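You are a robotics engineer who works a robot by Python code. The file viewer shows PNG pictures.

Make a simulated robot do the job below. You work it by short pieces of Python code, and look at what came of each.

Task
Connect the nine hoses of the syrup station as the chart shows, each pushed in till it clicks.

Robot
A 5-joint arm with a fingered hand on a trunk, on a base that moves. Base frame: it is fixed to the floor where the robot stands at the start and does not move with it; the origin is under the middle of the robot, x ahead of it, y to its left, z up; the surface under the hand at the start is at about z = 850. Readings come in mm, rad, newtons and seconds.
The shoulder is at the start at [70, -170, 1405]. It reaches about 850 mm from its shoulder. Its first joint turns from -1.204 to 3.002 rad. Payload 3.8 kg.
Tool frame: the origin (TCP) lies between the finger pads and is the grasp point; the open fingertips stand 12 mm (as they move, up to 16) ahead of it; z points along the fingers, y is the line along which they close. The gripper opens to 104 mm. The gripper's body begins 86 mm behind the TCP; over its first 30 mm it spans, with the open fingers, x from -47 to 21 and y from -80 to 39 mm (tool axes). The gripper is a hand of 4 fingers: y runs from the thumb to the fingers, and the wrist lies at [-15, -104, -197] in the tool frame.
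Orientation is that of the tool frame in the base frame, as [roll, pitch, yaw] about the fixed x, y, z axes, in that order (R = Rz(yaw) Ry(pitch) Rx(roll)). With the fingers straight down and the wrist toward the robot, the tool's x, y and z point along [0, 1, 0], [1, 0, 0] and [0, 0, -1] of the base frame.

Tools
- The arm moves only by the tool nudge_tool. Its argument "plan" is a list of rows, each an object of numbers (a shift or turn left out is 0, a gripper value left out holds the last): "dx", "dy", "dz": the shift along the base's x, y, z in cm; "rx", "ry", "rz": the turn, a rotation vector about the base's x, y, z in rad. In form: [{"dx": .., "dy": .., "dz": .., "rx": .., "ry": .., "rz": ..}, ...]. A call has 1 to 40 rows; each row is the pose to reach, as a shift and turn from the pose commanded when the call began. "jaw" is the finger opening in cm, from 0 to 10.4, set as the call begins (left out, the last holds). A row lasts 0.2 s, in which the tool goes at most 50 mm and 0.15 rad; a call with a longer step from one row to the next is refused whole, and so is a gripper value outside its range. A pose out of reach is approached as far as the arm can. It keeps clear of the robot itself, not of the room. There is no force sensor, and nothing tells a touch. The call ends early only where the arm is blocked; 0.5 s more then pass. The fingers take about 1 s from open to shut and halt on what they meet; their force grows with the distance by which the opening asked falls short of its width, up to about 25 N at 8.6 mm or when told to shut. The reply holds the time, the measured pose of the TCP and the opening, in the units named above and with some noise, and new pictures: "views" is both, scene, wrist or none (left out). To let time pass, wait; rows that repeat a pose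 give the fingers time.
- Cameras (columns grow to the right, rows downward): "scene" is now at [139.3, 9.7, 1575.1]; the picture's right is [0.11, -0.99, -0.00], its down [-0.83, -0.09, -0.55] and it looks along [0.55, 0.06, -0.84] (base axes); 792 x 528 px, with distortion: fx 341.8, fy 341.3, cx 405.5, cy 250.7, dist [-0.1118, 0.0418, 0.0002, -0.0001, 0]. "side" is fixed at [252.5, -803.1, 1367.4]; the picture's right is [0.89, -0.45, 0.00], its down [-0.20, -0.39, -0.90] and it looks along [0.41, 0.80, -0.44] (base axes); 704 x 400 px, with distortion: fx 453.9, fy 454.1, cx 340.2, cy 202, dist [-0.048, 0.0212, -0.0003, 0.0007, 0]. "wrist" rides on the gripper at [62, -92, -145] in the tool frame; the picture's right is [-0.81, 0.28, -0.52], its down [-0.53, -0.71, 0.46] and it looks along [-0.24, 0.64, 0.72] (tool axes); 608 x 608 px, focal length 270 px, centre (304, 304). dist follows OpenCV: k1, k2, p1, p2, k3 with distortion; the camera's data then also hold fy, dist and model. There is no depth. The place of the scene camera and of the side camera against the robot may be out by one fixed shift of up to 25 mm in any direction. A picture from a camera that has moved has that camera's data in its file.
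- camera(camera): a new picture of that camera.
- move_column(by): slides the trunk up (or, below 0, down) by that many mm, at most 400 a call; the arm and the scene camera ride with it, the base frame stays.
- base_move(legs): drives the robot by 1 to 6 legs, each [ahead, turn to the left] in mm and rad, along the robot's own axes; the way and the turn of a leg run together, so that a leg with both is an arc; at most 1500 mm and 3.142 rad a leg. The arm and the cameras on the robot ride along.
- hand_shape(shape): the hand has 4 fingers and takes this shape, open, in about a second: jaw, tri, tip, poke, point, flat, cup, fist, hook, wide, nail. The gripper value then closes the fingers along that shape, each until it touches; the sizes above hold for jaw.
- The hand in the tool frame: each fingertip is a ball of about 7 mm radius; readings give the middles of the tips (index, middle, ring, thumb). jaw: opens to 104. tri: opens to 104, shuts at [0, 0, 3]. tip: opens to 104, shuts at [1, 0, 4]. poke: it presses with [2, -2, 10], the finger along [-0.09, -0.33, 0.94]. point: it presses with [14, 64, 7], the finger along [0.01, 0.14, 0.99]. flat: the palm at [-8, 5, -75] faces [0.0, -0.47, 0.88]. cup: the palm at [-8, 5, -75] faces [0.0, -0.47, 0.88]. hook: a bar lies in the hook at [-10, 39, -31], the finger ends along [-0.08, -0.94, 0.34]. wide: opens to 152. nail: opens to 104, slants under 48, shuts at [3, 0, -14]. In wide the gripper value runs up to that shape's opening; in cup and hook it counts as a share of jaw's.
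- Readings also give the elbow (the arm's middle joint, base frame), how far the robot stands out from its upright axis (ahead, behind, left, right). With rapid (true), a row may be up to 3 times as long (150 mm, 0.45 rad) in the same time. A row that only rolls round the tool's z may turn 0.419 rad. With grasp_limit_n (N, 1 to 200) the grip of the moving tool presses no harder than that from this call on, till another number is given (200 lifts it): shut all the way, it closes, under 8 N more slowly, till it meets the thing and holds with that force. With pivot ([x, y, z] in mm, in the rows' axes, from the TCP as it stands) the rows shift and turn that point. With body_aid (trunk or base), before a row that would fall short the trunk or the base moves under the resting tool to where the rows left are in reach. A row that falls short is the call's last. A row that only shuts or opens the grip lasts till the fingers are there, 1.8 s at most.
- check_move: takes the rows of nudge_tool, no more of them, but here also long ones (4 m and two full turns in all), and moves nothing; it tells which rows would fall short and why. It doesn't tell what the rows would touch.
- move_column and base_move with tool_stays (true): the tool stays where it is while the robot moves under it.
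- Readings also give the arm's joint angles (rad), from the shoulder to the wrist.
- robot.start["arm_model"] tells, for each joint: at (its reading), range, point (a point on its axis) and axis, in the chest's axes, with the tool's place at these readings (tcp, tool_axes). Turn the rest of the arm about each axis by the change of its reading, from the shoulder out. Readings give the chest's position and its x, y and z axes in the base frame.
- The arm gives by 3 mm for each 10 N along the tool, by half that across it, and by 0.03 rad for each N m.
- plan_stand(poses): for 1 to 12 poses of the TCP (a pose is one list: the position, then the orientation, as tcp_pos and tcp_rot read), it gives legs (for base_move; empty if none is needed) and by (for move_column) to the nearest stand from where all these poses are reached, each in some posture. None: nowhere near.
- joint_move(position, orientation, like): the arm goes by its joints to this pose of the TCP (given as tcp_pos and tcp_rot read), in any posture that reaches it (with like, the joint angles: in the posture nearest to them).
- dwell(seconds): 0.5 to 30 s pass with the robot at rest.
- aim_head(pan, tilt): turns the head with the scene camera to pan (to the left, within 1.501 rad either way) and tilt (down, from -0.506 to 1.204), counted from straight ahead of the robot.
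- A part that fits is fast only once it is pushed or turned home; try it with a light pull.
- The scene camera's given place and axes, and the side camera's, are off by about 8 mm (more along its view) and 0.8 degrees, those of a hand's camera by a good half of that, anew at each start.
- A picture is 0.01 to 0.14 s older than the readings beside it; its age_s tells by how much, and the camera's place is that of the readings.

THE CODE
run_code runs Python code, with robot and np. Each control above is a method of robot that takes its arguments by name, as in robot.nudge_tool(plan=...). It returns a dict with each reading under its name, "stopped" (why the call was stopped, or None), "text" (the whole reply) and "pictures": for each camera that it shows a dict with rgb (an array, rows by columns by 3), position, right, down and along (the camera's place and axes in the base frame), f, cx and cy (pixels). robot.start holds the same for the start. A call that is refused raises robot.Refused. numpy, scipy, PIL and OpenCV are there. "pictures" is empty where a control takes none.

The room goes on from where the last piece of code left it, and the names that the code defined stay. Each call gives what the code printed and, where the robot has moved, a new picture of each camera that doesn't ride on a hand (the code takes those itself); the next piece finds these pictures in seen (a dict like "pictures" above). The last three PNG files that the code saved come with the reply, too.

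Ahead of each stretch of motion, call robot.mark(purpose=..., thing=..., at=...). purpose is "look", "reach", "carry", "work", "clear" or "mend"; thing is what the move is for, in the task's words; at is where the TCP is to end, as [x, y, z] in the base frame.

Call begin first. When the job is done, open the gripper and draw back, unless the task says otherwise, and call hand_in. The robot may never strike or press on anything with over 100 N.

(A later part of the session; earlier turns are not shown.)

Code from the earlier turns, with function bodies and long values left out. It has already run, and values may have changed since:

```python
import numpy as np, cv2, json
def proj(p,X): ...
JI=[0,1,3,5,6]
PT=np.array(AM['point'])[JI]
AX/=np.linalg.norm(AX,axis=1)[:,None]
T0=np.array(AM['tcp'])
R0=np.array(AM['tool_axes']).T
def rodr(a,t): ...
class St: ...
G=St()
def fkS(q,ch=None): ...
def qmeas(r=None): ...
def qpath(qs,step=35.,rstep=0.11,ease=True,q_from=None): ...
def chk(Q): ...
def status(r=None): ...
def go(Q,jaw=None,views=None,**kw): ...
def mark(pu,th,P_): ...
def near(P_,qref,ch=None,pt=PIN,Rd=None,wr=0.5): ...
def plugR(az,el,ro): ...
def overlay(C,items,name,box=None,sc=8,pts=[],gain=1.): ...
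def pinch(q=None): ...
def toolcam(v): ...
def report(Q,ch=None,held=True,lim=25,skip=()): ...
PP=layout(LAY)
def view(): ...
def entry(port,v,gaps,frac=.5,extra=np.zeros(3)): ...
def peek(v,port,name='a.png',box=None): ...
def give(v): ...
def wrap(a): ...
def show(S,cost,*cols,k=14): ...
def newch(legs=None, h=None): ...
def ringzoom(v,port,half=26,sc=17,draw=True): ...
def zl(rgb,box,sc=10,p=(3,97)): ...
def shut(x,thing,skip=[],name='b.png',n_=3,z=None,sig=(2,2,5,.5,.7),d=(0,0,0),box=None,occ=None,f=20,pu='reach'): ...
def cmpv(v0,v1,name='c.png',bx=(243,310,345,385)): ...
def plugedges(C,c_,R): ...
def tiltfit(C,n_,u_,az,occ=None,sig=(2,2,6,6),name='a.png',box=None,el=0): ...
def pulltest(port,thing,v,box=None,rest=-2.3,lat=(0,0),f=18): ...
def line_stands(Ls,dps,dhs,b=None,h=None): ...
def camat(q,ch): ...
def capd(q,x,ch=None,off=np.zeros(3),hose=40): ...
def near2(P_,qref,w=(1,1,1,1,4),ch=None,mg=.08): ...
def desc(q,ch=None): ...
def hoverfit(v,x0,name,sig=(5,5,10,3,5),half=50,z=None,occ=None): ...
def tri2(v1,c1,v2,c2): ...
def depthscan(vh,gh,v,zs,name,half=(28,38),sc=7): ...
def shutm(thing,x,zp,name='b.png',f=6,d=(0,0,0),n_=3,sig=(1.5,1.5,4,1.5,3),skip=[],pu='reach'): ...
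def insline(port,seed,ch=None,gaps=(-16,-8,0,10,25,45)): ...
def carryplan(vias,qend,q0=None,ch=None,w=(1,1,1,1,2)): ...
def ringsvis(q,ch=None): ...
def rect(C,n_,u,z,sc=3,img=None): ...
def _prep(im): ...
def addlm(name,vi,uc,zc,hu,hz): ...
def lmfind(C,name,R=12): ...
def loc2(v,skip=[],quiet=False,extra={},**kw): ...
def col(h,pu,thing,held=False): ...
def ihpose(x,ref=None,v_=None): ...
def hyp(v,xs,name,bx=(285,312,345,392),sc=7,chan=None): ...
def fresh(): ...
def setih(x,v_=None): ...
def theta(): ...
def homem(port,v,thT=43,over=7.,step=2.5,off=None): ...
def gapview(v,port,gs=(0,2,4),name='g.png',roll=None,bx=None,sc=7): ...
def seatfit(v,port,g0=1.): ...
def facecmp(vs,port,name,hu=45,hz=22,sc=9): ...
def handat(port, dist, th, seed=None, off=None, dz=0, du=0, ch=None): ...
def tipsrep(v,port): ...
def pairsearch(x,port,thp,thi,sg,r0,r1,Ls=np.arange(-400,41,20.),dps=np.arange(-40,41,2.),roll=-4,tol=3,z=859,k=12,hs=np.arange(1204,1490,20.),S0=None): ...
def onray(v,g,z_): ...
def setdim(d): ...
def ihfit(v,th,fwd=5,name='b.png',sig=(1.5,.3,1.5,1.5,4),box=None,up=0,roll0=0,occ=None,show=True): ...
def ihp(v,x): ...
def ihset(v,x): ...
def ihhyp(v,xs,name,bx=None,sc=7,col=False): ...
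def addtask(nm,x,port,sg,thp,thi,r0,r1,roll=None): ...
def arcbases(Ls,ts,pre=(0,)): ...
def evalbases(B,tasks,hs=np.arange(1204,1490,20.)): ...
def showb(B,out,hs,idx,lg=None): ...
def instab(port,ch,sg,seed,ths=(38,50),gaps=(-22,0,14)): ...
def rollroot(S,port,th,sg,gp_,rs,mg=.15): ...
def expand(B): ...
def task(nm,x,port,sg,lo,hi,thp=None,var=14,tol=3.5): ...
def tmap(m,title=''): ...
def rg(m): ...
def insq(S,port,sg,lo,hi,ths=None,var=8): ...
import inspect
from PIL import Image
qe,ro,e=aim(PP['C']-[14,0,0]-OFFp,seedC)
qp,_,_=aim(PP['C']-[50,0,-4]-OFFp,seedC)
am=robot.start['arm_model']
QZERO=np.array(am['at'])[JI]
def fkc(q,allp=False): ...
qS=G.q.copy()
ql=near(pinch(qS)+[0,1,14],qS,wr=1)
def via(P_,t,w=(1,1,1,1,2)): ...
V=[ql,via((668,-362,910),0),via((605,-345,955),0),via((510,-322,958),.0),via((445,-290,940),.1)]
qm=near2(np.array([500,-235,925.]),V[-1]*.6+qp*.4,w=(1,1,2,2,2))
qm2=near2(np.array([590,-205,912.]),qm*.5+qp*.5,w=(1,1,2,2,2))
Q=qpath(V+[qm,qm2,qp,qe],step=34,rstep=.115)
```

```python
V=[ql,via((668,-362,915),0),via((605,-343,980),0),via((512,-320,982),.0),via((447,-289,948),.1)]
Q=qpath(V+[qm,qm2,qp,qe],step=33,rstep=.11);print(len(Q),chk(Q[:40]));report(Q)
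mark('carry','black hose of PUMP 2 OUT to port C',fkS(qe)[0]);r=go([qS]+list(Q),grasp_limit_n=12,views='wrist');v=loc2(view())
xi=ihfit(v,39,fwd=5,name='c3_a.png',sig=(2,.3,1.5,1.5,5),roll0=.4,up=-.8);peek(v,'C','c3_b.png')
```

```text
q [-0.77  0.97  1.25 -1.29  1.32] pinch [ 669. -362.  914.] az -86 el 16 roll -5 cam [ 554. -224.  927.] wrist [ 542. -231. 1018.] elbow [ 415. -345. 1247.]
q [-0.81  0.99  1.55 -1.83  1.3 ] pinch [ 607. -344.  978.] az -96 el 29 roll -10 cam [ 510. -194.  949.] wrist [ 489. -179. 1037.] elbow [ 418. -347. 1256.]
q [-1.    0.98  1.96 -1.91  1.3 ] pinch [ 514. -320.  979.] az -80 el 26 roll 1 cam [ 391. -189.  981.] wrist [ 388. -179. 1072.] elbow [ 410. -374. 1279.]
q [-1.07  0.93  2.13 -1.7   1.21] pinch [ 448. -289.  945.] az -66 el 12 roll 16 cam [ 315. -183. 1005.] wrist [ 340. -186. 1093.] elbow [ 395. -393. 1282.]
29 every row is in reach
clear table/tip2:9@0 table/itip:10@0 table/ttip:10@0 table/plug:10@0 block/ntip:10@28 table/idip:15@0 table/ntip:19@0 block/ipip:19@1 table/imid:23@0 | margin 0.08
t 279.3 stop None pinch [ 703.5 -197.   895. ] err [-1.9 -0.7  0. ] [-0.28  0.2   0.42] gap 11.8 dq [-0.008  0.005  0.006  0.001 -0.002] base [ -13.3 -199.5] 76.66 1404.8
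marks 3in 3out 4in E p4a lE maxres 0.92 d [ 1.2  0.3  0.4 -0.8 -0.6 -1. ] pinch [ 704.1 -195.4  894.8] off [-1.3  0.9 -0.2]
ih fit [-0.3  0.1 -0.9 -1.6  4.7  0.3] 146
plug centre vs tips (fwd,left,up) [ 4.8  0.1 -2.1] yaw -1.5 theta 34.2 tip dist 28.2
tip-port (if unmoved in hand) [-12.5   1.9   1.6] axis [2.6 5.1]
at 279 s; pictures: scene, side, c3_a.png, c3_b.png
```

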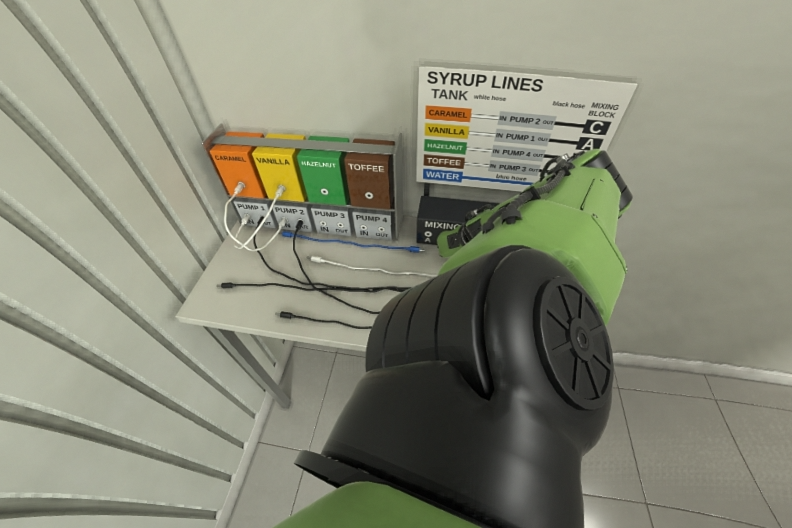

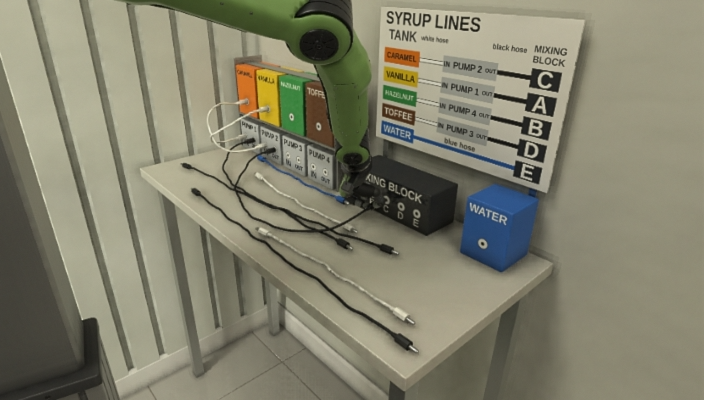

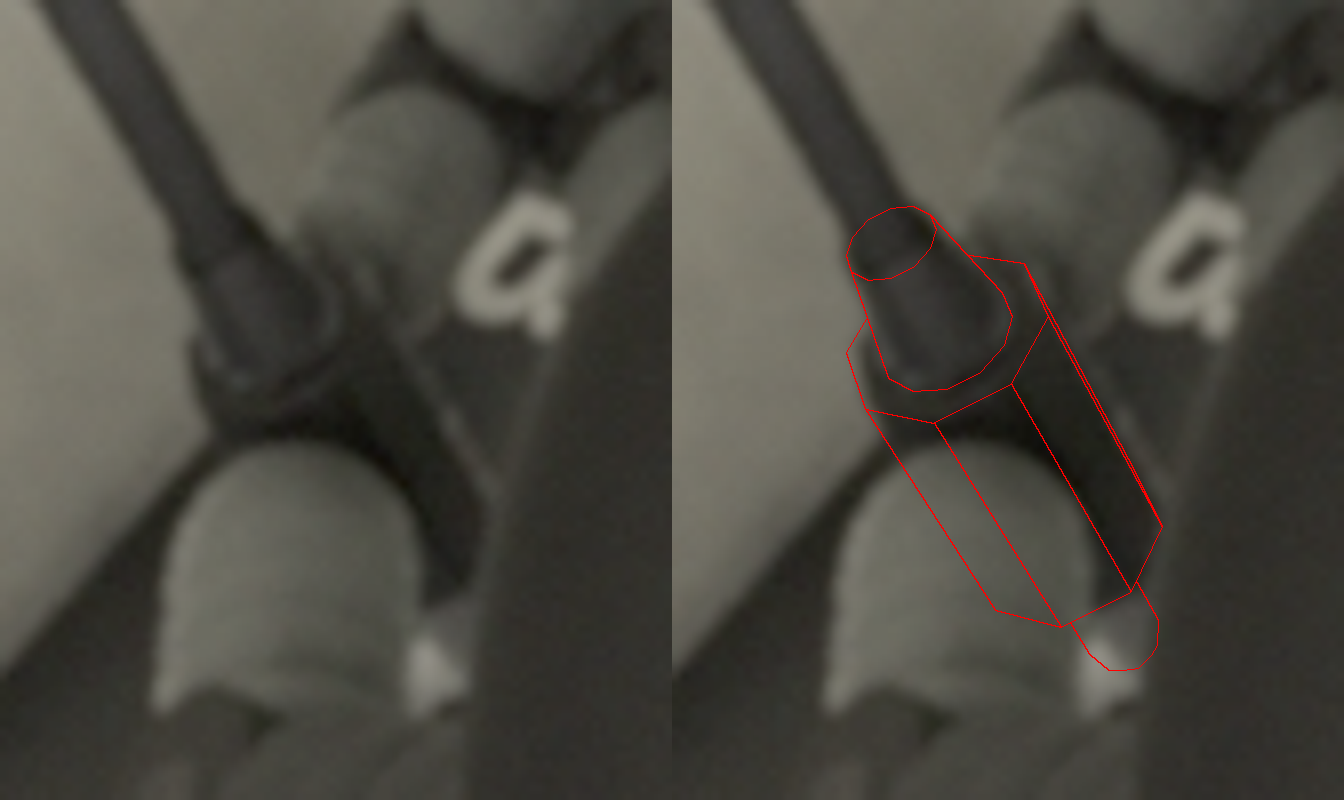

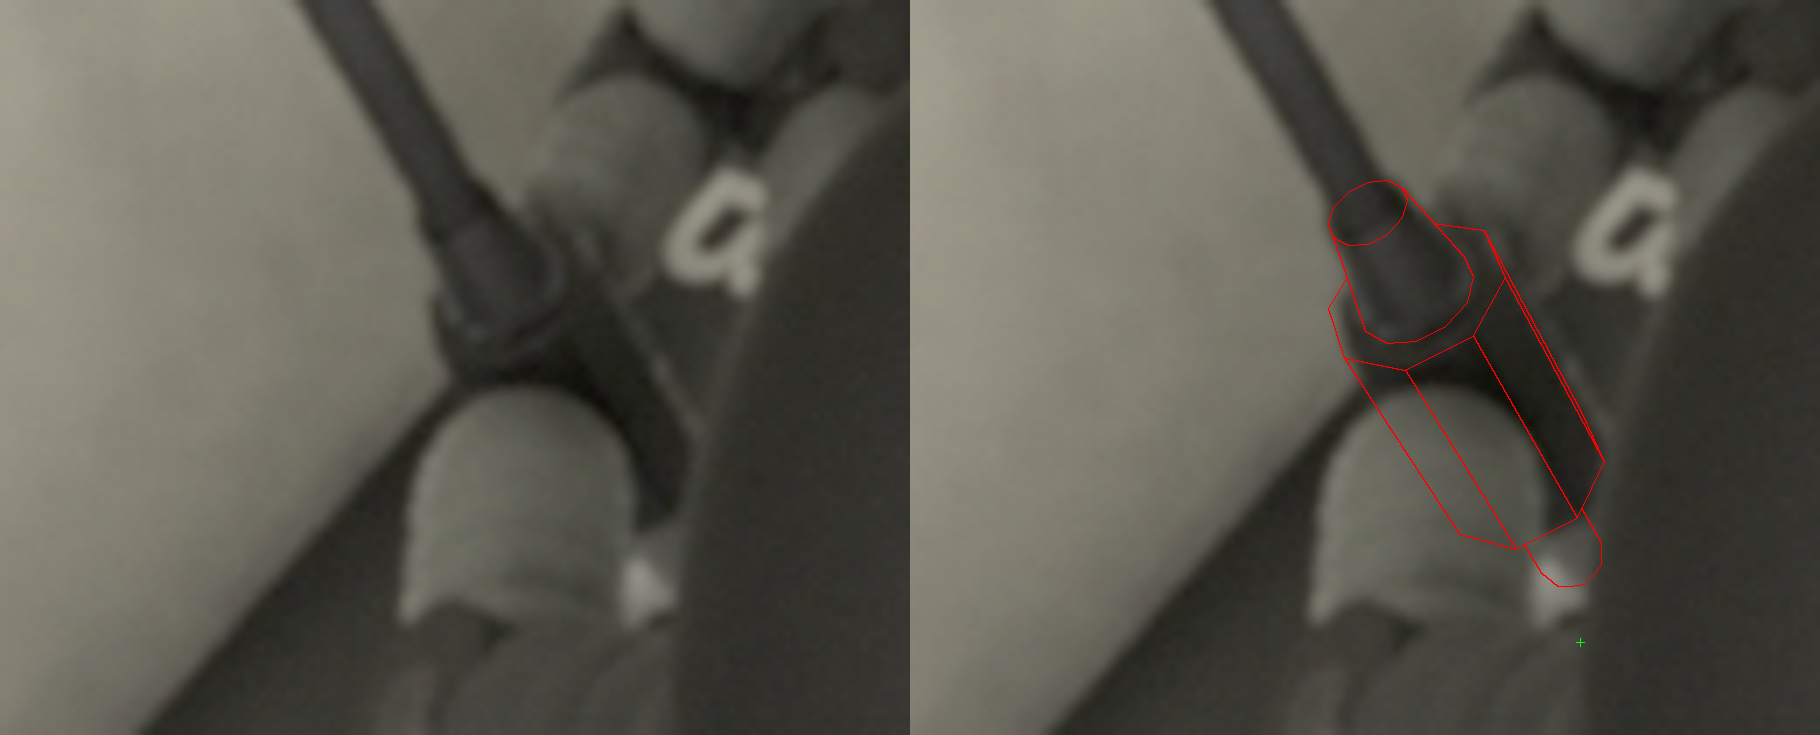

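```python
def avg(v,n=5):
    I=[v['C']['rgb'].astype(float)]+[robot.camera(camera='wrist')['pictures']['wrist']['rgb'].astype(float) for i in range(n)]
    v['avg']=np.mean(I,0);v['p']=dict(v['p']);v['p']['rgb']=v['avg'].round().astype(np.uint8);v['C']['rgb']=v['p']['rgb'];return v
def ihdark(v,xs,name,bx=None,sc=7,pc=(1,70),gam=.8):
    bx=bx or ((280,312,345,396) if G.sg<0 else (250,310,345,395));Ct=dict(toolcam(v));I=v.get('avg',Ct['rgb'].astype(float))
    w_=I[bx[1]:bx[3],bx[0]:bx[2]];lo,hi=np.percentile(w_,pc);Ct['rgb']=(np.clip((I-lo)/(hi-lo),0,1)**gam*255).astype(np.uint8);row_=[]
    for i,x_ in enumerate(xs):
        im=overlay(Ct,[ihp(v,x_)],None,box=bx,sc=sc);row_.append(im if i==0 else im[:,im.shape[1]//2:])
    Image.fromarray(np.hstack(row_)).save(name)
avg(v);ihdark(v,[(4.8,-.3,-.6,-1.5,34,.3),(4.8,-.3,-.6,-1.5,32,.3),(4.8,-.3,-1.2,-1.5,32,.3)],'c3_a.png')
```

```text
at 279 s; pictures: c3_a.png
```

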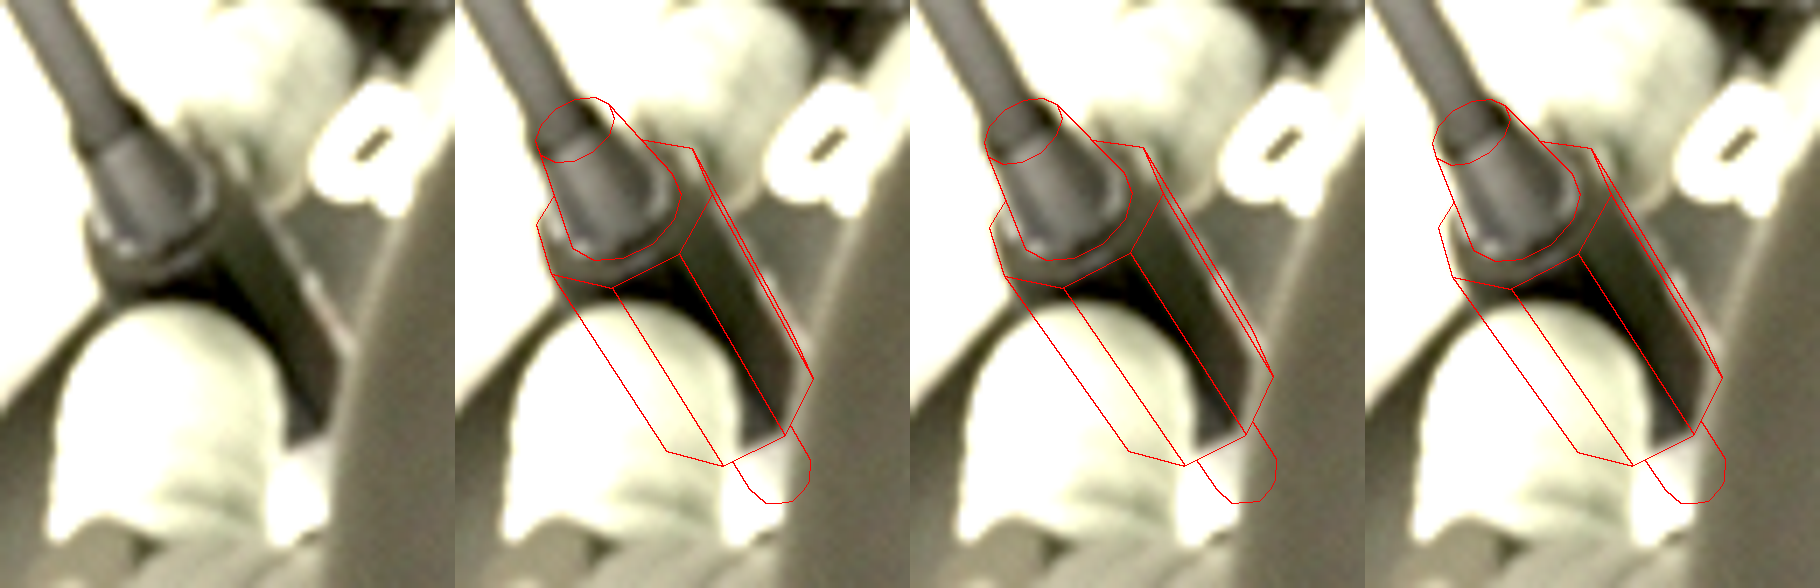

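```python
ihset(v,(4.4,-.3,-.7,-1.5,33.7,.3)); peek(v,'C','c3_b.png')
Q=entry('C',v,[8,5,2.5,.5,-1.2,-3],frac=.3);report(Q)
for q in Q[[0,-1]]: print(desc(q))
```

```text
plug centre vs tips (fwd,left,up) [ 4.6  0.  -1.1] yaw -1.4 theta 33.6 tip dist 28.2
tip-port (if unmoved in hand) [-12.9   2.5   2.8] axis [3.  5.6]
clear block/ntip:-6@5 block/rpip:8@5 block/rdip:10@5 block/plug:16@5 block/ttip:19@5 block/tip2:20@5 block/itip:21@5 block/mpip:21@5 block/mdip:21@5 block/idip:24@5 | margin 0.28
q [-0.87  1.17  1.12  0.02  0.45] pinch [ 710. -198.  893.] az 1 el 4 roll 19 cam [ 579. -270.  994.] wrist [ 614. -245. 1074.] elbow [ 453. -322. 1297.]
q [-0.81  1.14  1.03  0.12  0.43] pinch [ 721. -198.  893.] az 1 el 4 roll 16 cam [ 590. -276.  990.] wrist [ 625. -255. 1072.] elbow [ 449. -321. 1286.]
at 279 s; pictures: c3_b.png
```

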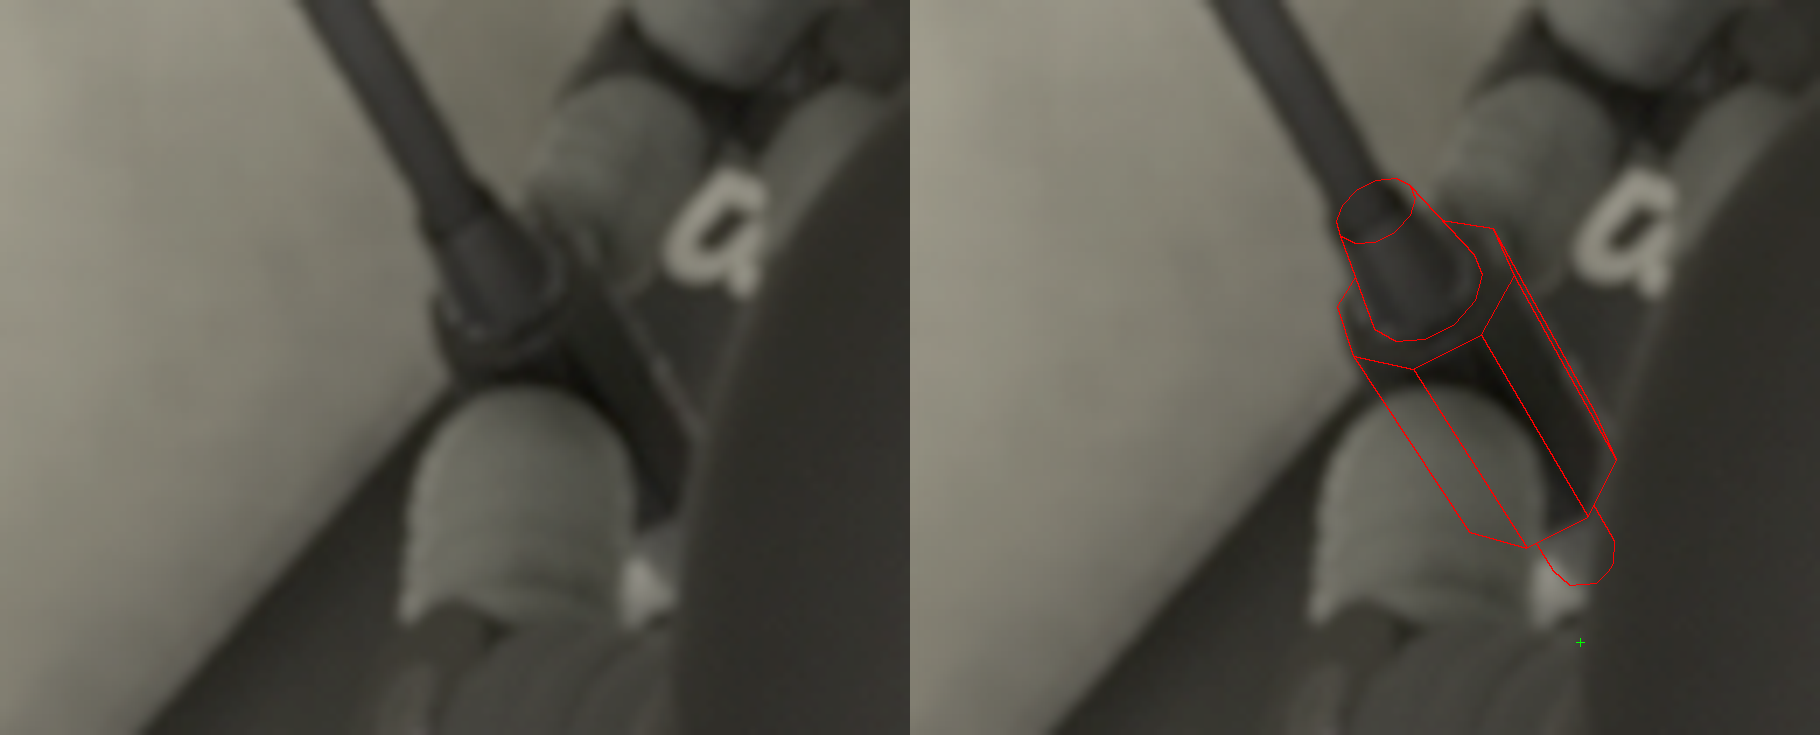

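```python
def ringpic(v,keys,name,sc=6,half=26):
    ims=[]
    for k in keys:
        uv=proj(v['C'],[PP[k]])[0];x0,y0=np.round(uv).astype(int)-half
        if x0<0 or y0<0 or x0+2*half>608 or y0+2*half>608: continue
        im=cv2.resize((255*(v['C']['rgb'][y0:y0+2*half,x0:x0+2*half]/255.)**.7).astype(np.uint8),None,fx=sc,fy=sc,interpolation=cv2.INTER_CUBIC).copy()
        t=np.linspace(0,2*np.pi,40)
        for R_ in (4.,11.):
            p_=(proj(v['C'],PP[k]+np.c_[0*t,R_*np.cos(t),R_*np.sin(t)])-[x0,y0]+.5)*sc
            cv2.polylines(im,[p_.round().astype(np.int32)],True,(255,0,0),1)
        cv2.putText(im,k,(4,16),0,.6,(0,255,0),1);ims.append(im)
    Image.fromarray(np.hstack(ims)).save(name)
ringpic(v,['4out','A','B','D','E'],'c3_a.png');Image.fromarray(v['C']['rgb']).resize((1216,1216),Image.LANCZOS).save('c3_w.png');print(PP['A'],PP['B'],PP['C'],PP['D'],PP['E'],PP['W'])
```

```text
[ 749.07 -104.84  895.14] [ 749.09 -150.88  895.14] [ 749.11 -196.91  895.14] [ 749.13 -242.95  895.14] [ 749.15 -288.98  895.14] [ 749.09 -457.02  895.28]
at 279 s; pictures: c3_a.png, c3_w.png
```

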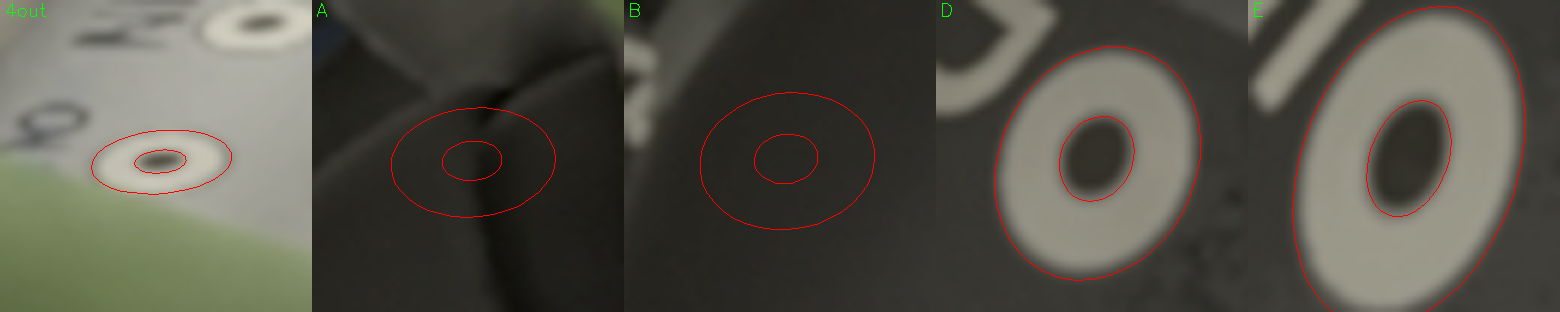

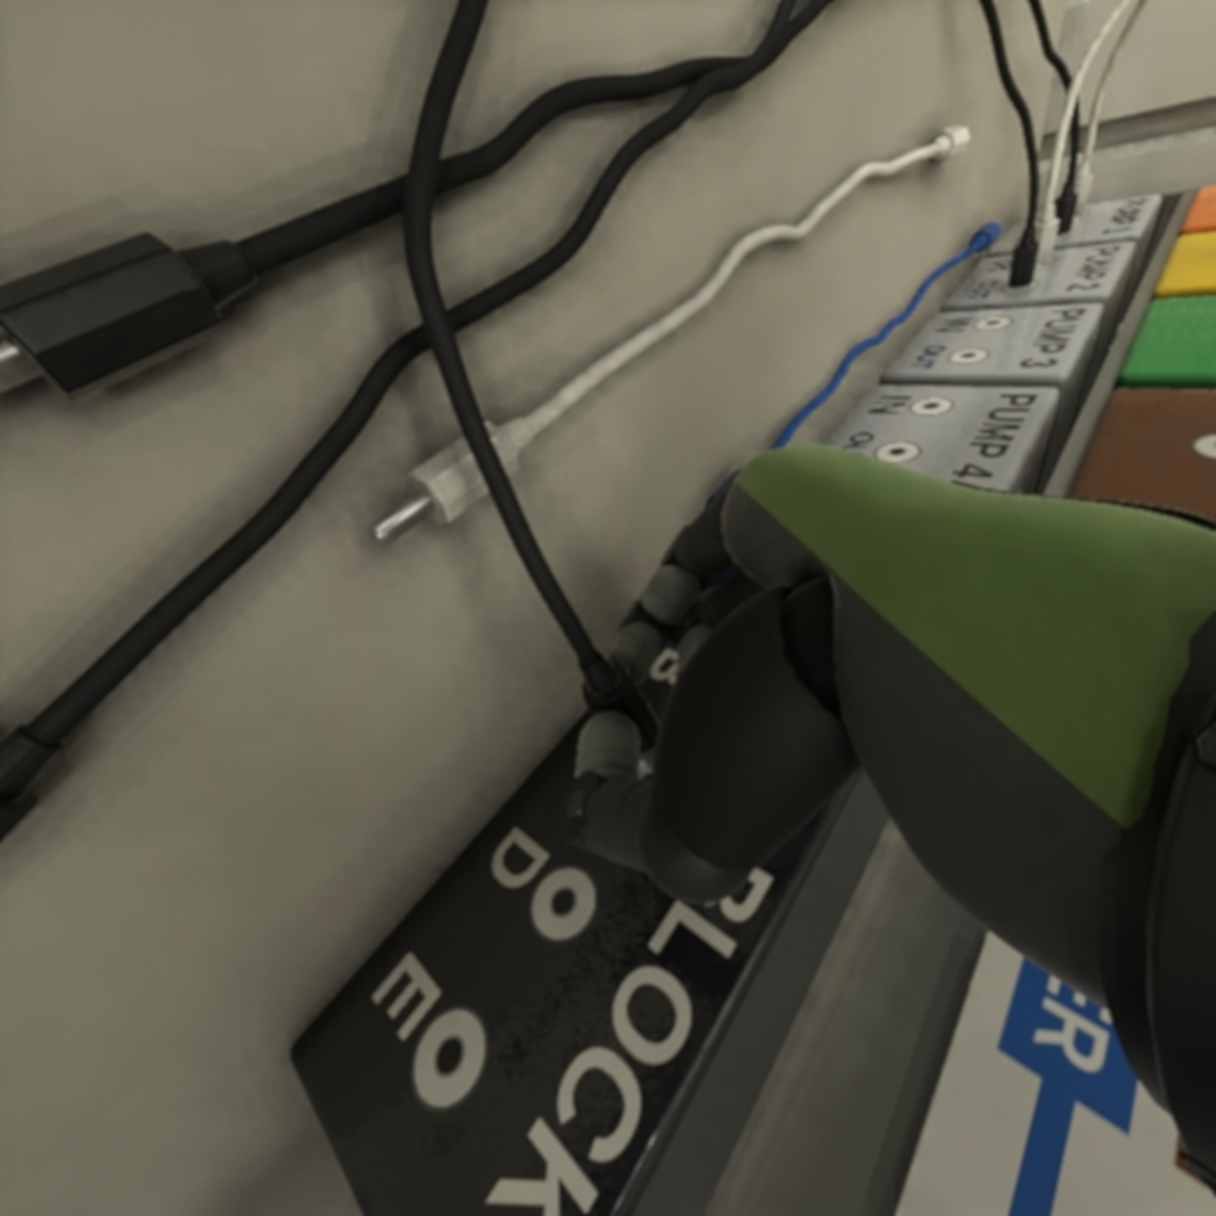

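```python
v0=v;mark('work','black hose of PUMP 2 OUT into port C',fkS(Q[-1])[0]);r=go(Q,views='wrist');v=avg(loc2(view()))
peek(v,'C','c3_b.png');ihdark(v,[(4.4,-.3,-.7,-1.5,33.7,.3),(4.4,-.3,-.7,-1.5,37,.3)],'c3_a.png');print(give(v)[0])
```

```text
t 280.7 stop None pinch [ 719.8 -198.4  891.9] err [-1.4 -0.  -1.4] [-0.39  0.09  0.16] gap 11.9 dq [-0.006  0.001  0.01  -0.009 -0.003] base [ -13.3 -199.5] 76.66 1404.8
marks 3in 3out haz 4in 4out E p4b lE maxres 1.21 d [ 0.2 -0.9  0.2 -1.2 -0.6 -1.2] pinch [ 719.1 -197.5  892.3] off [-2.1  0.9 -1. ]
tip-port (if unmoved in hand) [ 2.3 -0.3 -0.7] axis [1.8 4. ]
[[-1.36  0.   -1.36]
 [-2.08 -0.38 -0.89]
 [-3.17  3.41 -0.84]]
at 281 s; pictures: scene, side, c3_b.png, c3_a.png
```

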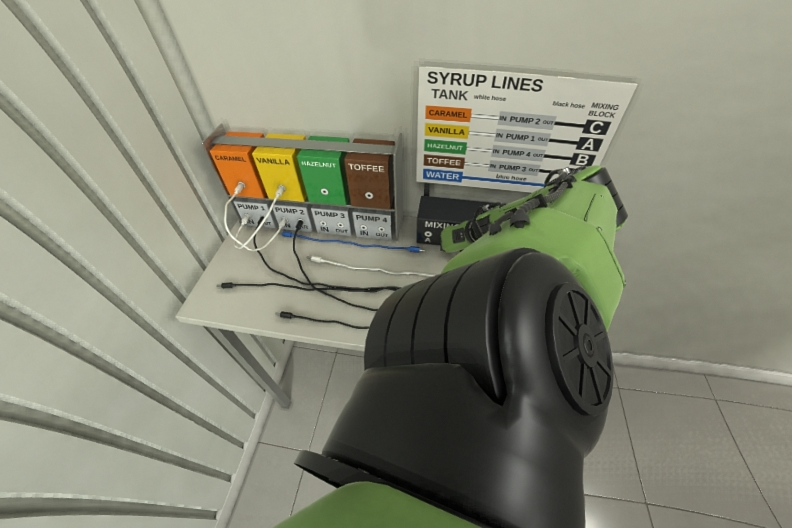

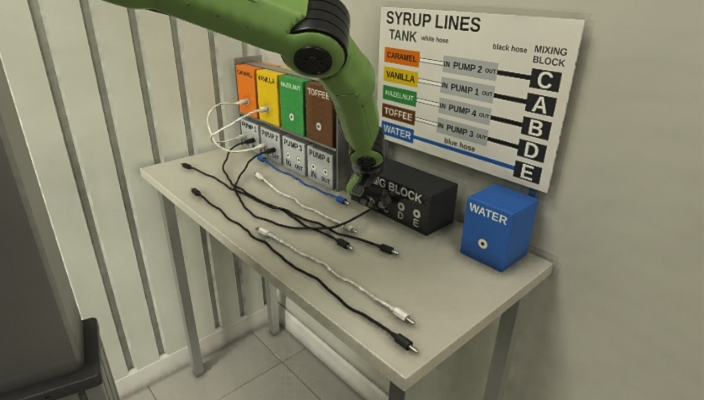

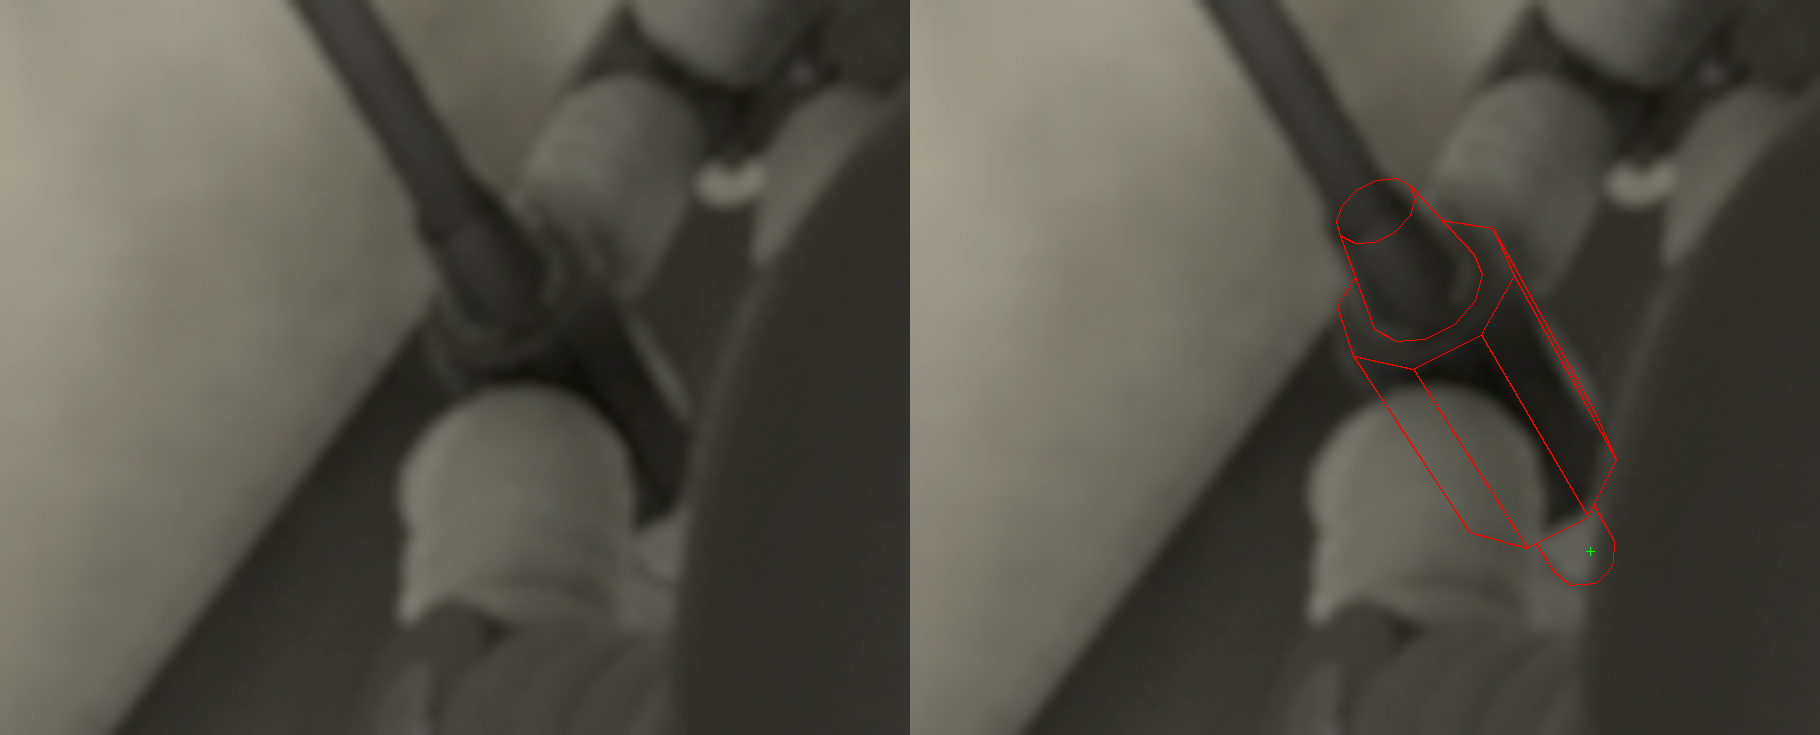

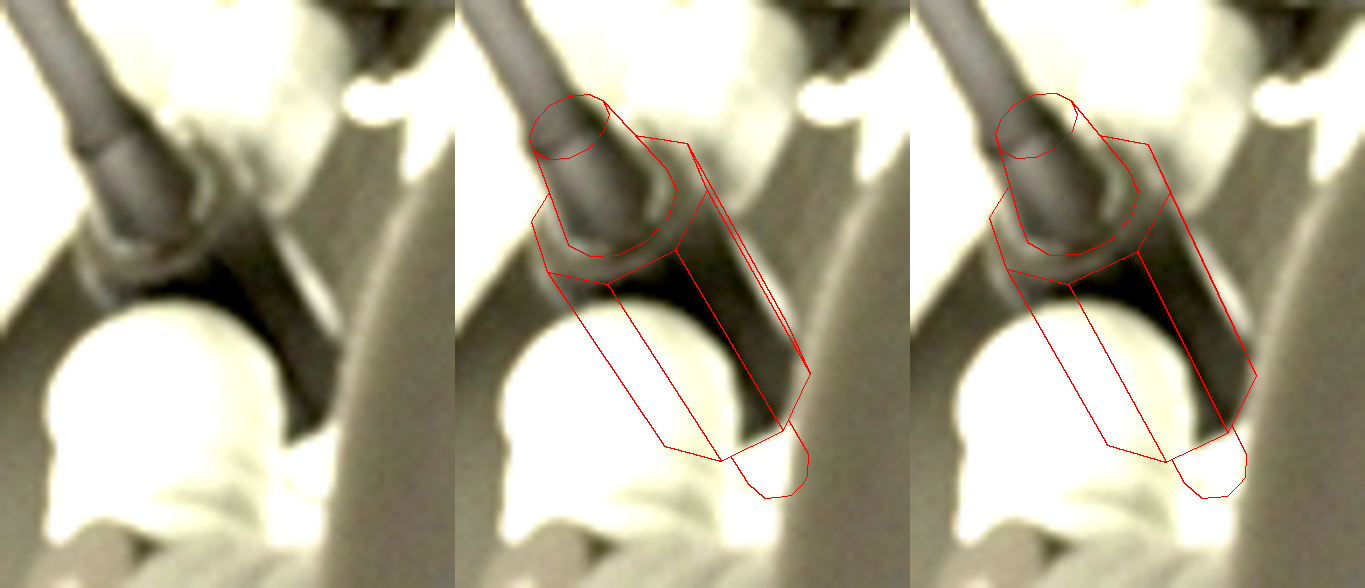

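```python
OFFp=np.array([-2.,.9,-.6]);sv=(G.c.copy(),G.Rp.copy(),G.tip.copy(),G.ax.copy())
Q=homem('C',v,50,over=.8,off=OFFp);report(Q,held=False)
for q in Q[[0,len(Q)//2,-1]]: print(desc(q))
for d_ in (17,14,11,8,5): print(d_,desc(handat('C',d_,50,Q[-1])))
```

```text
theta 49.935428696766266 travel [12.   1.6  3.5] axis from [ -4.4 -11.1] roll 28.801693394089998
clear block/rpip:5@4 block/rdip:6@4 block/ttip:7@4 block/tip2:8@4 block/itip:9@4 block/mdip:13@4 block/idip:14@4 block/mpip:14@4 block/imid:24@4 | margin 0.34
q [-0.82  1.15  1.07  0.03  0.34] pinch [ 724. -198.  894.] az -2 el -7 roll 20 cam [ 589. -273.  988.] wrist [ 619. -245. 1070.] elbow [ 450. -321. 1287.]
q [-0.79  1.13  1.14 -0.16  0.15] pinch [ 728. -197.  896.] az 0 el 0 roll 29 cam [ 587. -267.  984.] wrist [ 604. -225. 1063.] elbow [ 447. -321. 1282.]
q [-0.77  1.12  1.11 -0.13  0.14] pinch [ 733. -197.  896.] az 0 el 0 roll 28 cam [ 592. -269.  982.] wrist [ 609. -228. 1063.] elbow [ 446. -320. 1279.]
17 q [-0.76  1.12  1.12 -0.16  0.14] pinch [ 734. -198.  896.] az -1 el 0 roll 29 cam [ 590. -266.  981.] wrist [ 608. -226. 1062.] elbow [ 446. -320. 1277.]
14 q [-0.75  1.11  1.1  -0.14  0.14] pinch [ 737. -198.  896.] az -1 el 0 roll 28 cam [ 593. -267.  980.] wrist [ 611. -227. 1061.] elbow [ 445. -320. 1275.]
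11 q [-0.74  1.11  1.08 -0.12  0.14] pinch [ 740. -198.  896.] az -1 el 0 roll 27 cam [ 596. -268.  980.] wrist [ 614. -229. 1061.] elbow [ 445. -319. 1273.]
8 q [-0.73  1.1   1.06 -0.1   0.13] pinch [ 743. -198.  896.] az -1 el 0 roll 27 cam [ 599. -269.  979.] wrist [ 617. -231. 1061.] elbow [ 444. -318. 1271.]
5 q [-0.71  1.1   1.03 -0.07  0.13] pinch [ 746. -198.  896.] az -1 el 0 roll 26 cam [ 602. -270.  978.] wrist [ 620. -233. 1060.] elbow [ 444. -317. 1269.]
at 281 s; pictures: none, as the robot has not moved
```

```python
mark('work','black hose of PUMP 2 OUT into port C',fkS(Q[-1])[0]);r=go(Q,views='wrist');v=avg(loc2(view()),3)
def gapdark(v,port,gs=(0,2,4),name='c3_g.png',pc=(1,70),bx=None,sc=7,roll=None):
    Tp,TR=v['T'];Rw=TR@G.Rp;ro=np.arctan2(Rw[2,1],Rw[1,1]) if roll is None else roll;ims=[];bx=bx or ((282,308,340,392) if G.sg<0 else (245,305,350,395));C=dict(v['C']);I=v.get('avg',C['rgb'].astype(float))
    w_=I[bx[1]:bx[3],bx[0]:bx[2]];lo,hi=np.percentile(w_,pc);C['rgb']=(np.clip((I-lo)/(hi-lo),0,1)**.8*255).astype(np.uint8)
    for i,g_ in enumerate(gs):
        im=overlay(C,[(PP[port]-[12.75+g_,0,0],plugR(0,0,ro))],None,box=bx,sc=sc);ims.append(im if i==0 else im[:,im.shape[1]//2:])
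    Image.fromarray(np.hstack(ims)).save(name)
gapdark(v,'C',(2,4,6));print(give(v)[0],r['fingertips'])
```

```text
t 282.0 stop None pinch [ 727.7 -197.3  896.2] err [-5.3 -0.2  0.4] [-0.36  0.03  0.02] gap 11.4 dq [-0.008  0.002  0.016 -0.014 -0.001] base [ -13.3 -199.5] 76.66 1404.8
marks 3in 3out 4in 4out E p4m lD lE maxres 0.86 d [ 0.6 -0.1  0.5 -2.4 -0.4 -1.3] pinch [ 728.2 -196.3  896.2] off [-4.9  0.8  0.3]
[[-5.34 -0.2   0.4 ]
 [-3.09  0.47 -0.58]
 [-5.5   2.   -0.8 ]] [[5.3, 12.2, -14.1], [-8.0, -2.0, -59.2], [-24.6, -3.6, -65.2], [3.4, -13.9, -16.0]]
at 282 s; pictures: scene, side, c3_g.png
```

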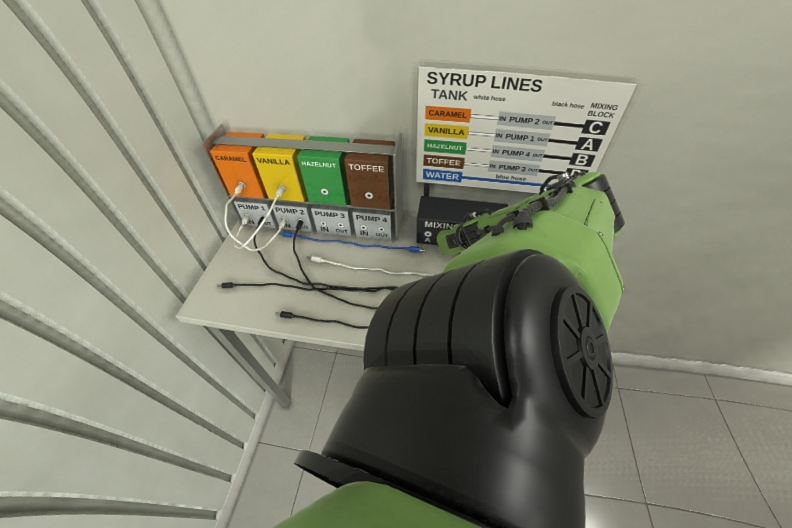

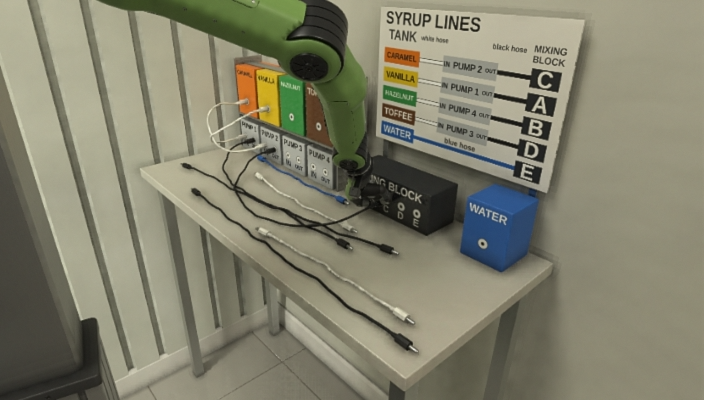

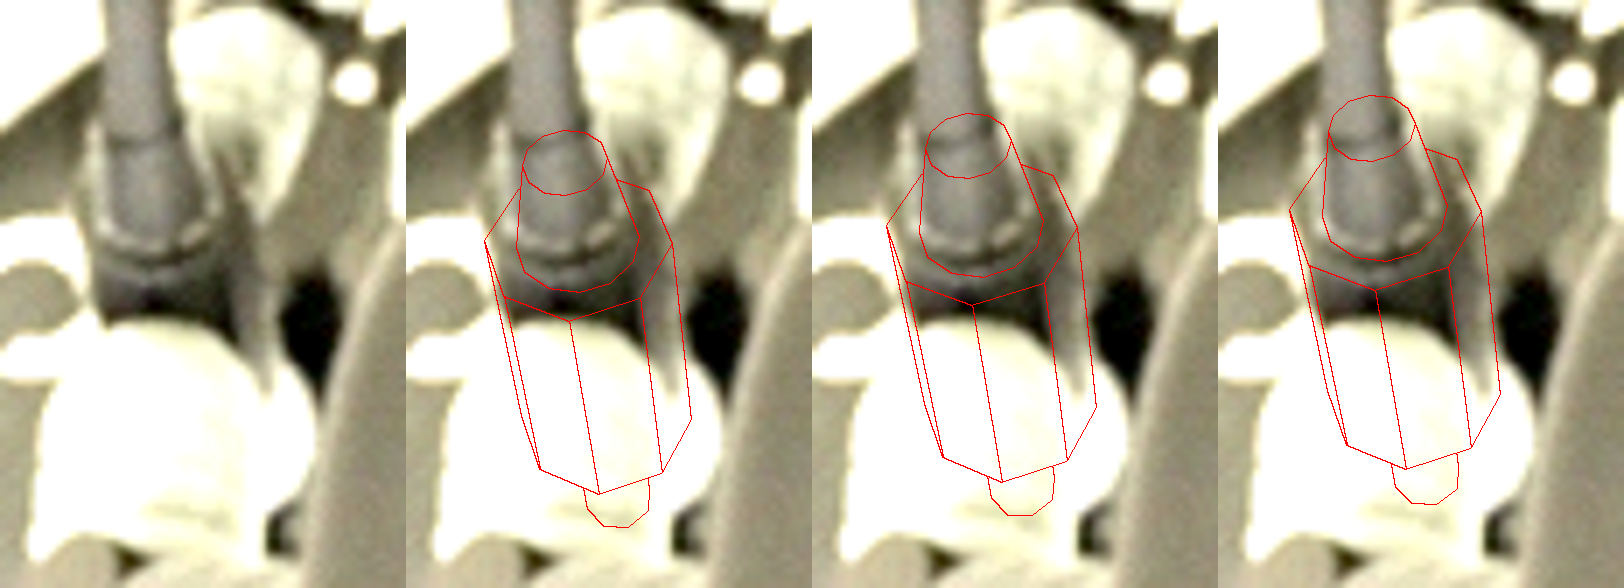

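```python
def pushm(port,d0,d1,th=50,dz=-1.2,du=-.7,step=2.5,dz0=0,du0=0):
    n_=int(np.ceil(abs(d1-d0)/step));Q=[];q=G.q
    for t in np.linspace(0,1,n_+1)[1:]:
        q=handat(port,d0+(d1-d0)*t,th,q,dz=dz0+(dz-dz0)*t,du=du0+(du-du0)*t);Q.append(q)
    return Q
print(pinch(G.q));Q=pushm('C',18,6.5,51,dz=-1.2,du=0,du0=.6,dz0=0);print(desc(Q[0]),desc(Q[-1]))
mark('work','black hose of PUMP 2 OUT into port C',fkS(Q[-1])[0]);r=go([G.q]+Q,grasp_limit_n=23,views='wrist');v=avg(loc2(view()),3)
gapdark(v,'C',(0,2,4),pc=(1,85));print(give(v)[0],r['fingertips'])
```

```text
[ 733.02 -197.07  895.83]
q [-0.75  1.11  1.12 -0.17  0.11] pinch [ 735. -197.  896.] az 0 el 1 roll 30 cam [ 591. -266.  980.] wrist [ 607. -224. 1060.] elbow [ 445. -320. 1275.] q [-0.71  1.09  1.05 -0.1   0.1 ] pinch [ 745. -198.  895.] az 0 el 1 roll 28 cam [ 600. -269.  977.] wrist [ 616. -230. 1058.] elbow [ 443. -317. 1267.]
t 283.5 stop None pinch [ 736.1 -196.9  895.2] err [-8.4  1.1  0.6] [-0.4   0.08  0.35] gap 12.3 dq [-0.011  0.001  0.023 -0.014 -0.001] base [ -13.3 -199.5] 76.66 1404.8
marks 3in 3out 4in 4out E lD lE maxres 0.92 d [ 0.9 -0.4  1.1 -0.9  0.  -1.5] pinch [ 735.9 -195.6  896.3] off [-8.6  2.4  1.6]
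[[ -8.42   1.09   0.59]
 [ -5.47   1.83  -1.8 ]
 [-10.53   4.41   0.56]] [[5.3, 12.2, -14.1], [-8.0, -2.0, -59.2], [-24.6, -3.6, -65.2], [5.2, -13.8, -16.4]]
at 283 s; pictures: scene, side, c3_g.png
```

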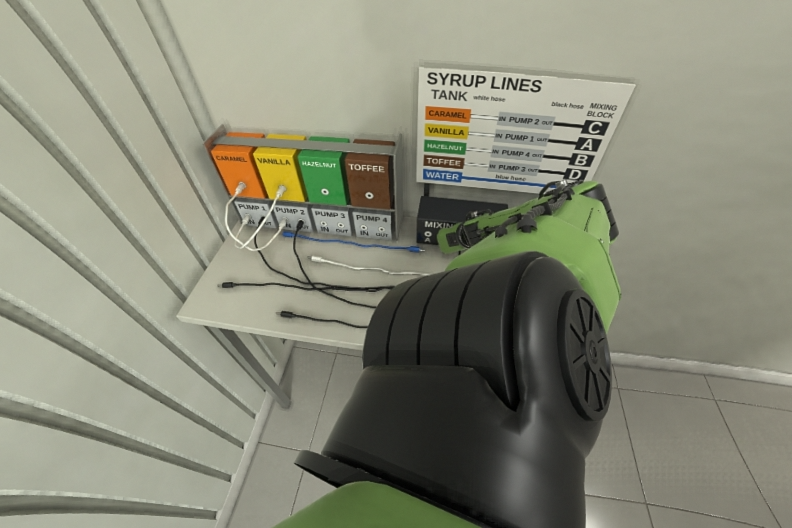

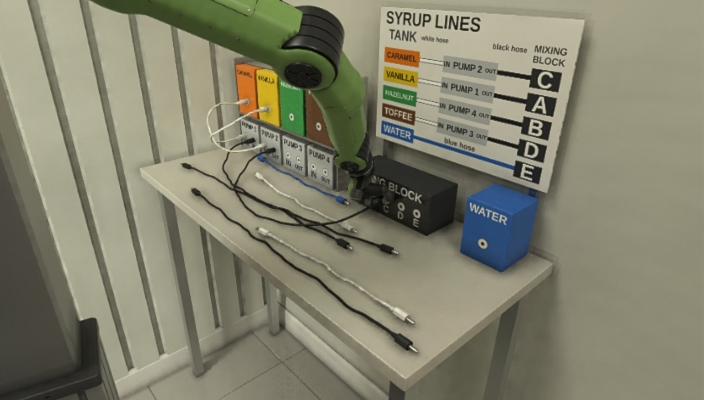

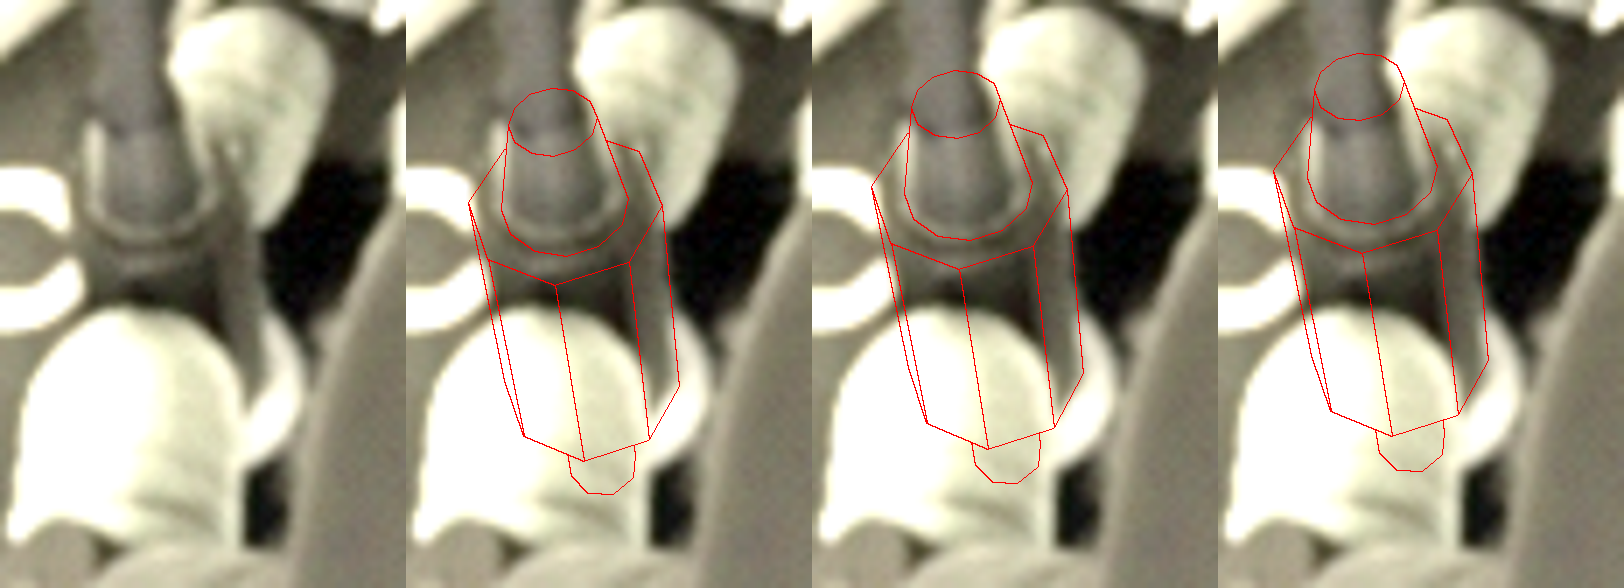

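```python
def gapring(v,port,gs=(0,2),name='c3_g.png',pc=(1,99),gam=.55,bx=None,sc=10,roll=None,d=(0,0,0)):
    Tp,TR=v['T'];Rw=TR@G.Rp;ro=np.arctan2(Rw[2,1],Rw[1,1]) if roll is None else roll;ims=[];bx=bx or ((282,312,336,388) if G.sg<0 else (245,305,350,395));C=dict(v['C']);I=v.get('avg',C['rgb'].astype(float))
    w_=I[bx[1]:bx[3],bx[0]:bx[2]];lo,hi=np.percentile(w_,pc);C['rgb']=(np.clip((I-lo)/(hi-lo),0,1)**gam*255).astype(np.uint8);t=np.linspace(0,2*np.pi,60);P_=PP[port]+np.array(d,float)
    for i,g_ in enumerate(gs):
        im=overlay(C,[(P_-[12.75+g_,0,0],plugR(0,0,ro))],None,box=bx,sc=sc);w=im.shape[1]//2;im2=im[:,w:].copy()
        p_=(proj(C,P_+np.c_[0*t,10.8*np.cos(t),10.8*np.sin(t)])-[bx[0],bx[1]]+.5)*sc
        for a_ in p_: cv2.circle(im2,tuple(a_.round().astype(int).tolist()),1,(0,255,0),-1)
        if i==0: ims.append(im[:,:w])
        ims.append(im2)
    Image.fromarray(np.hstack(ims)).save(name)
avg(v,8); gapring(v,'C'); ringpic(v,['D','E'],'c3_a.png')
```

```text
at 283 s; pictures: c3_g.png, c3_a.png
```

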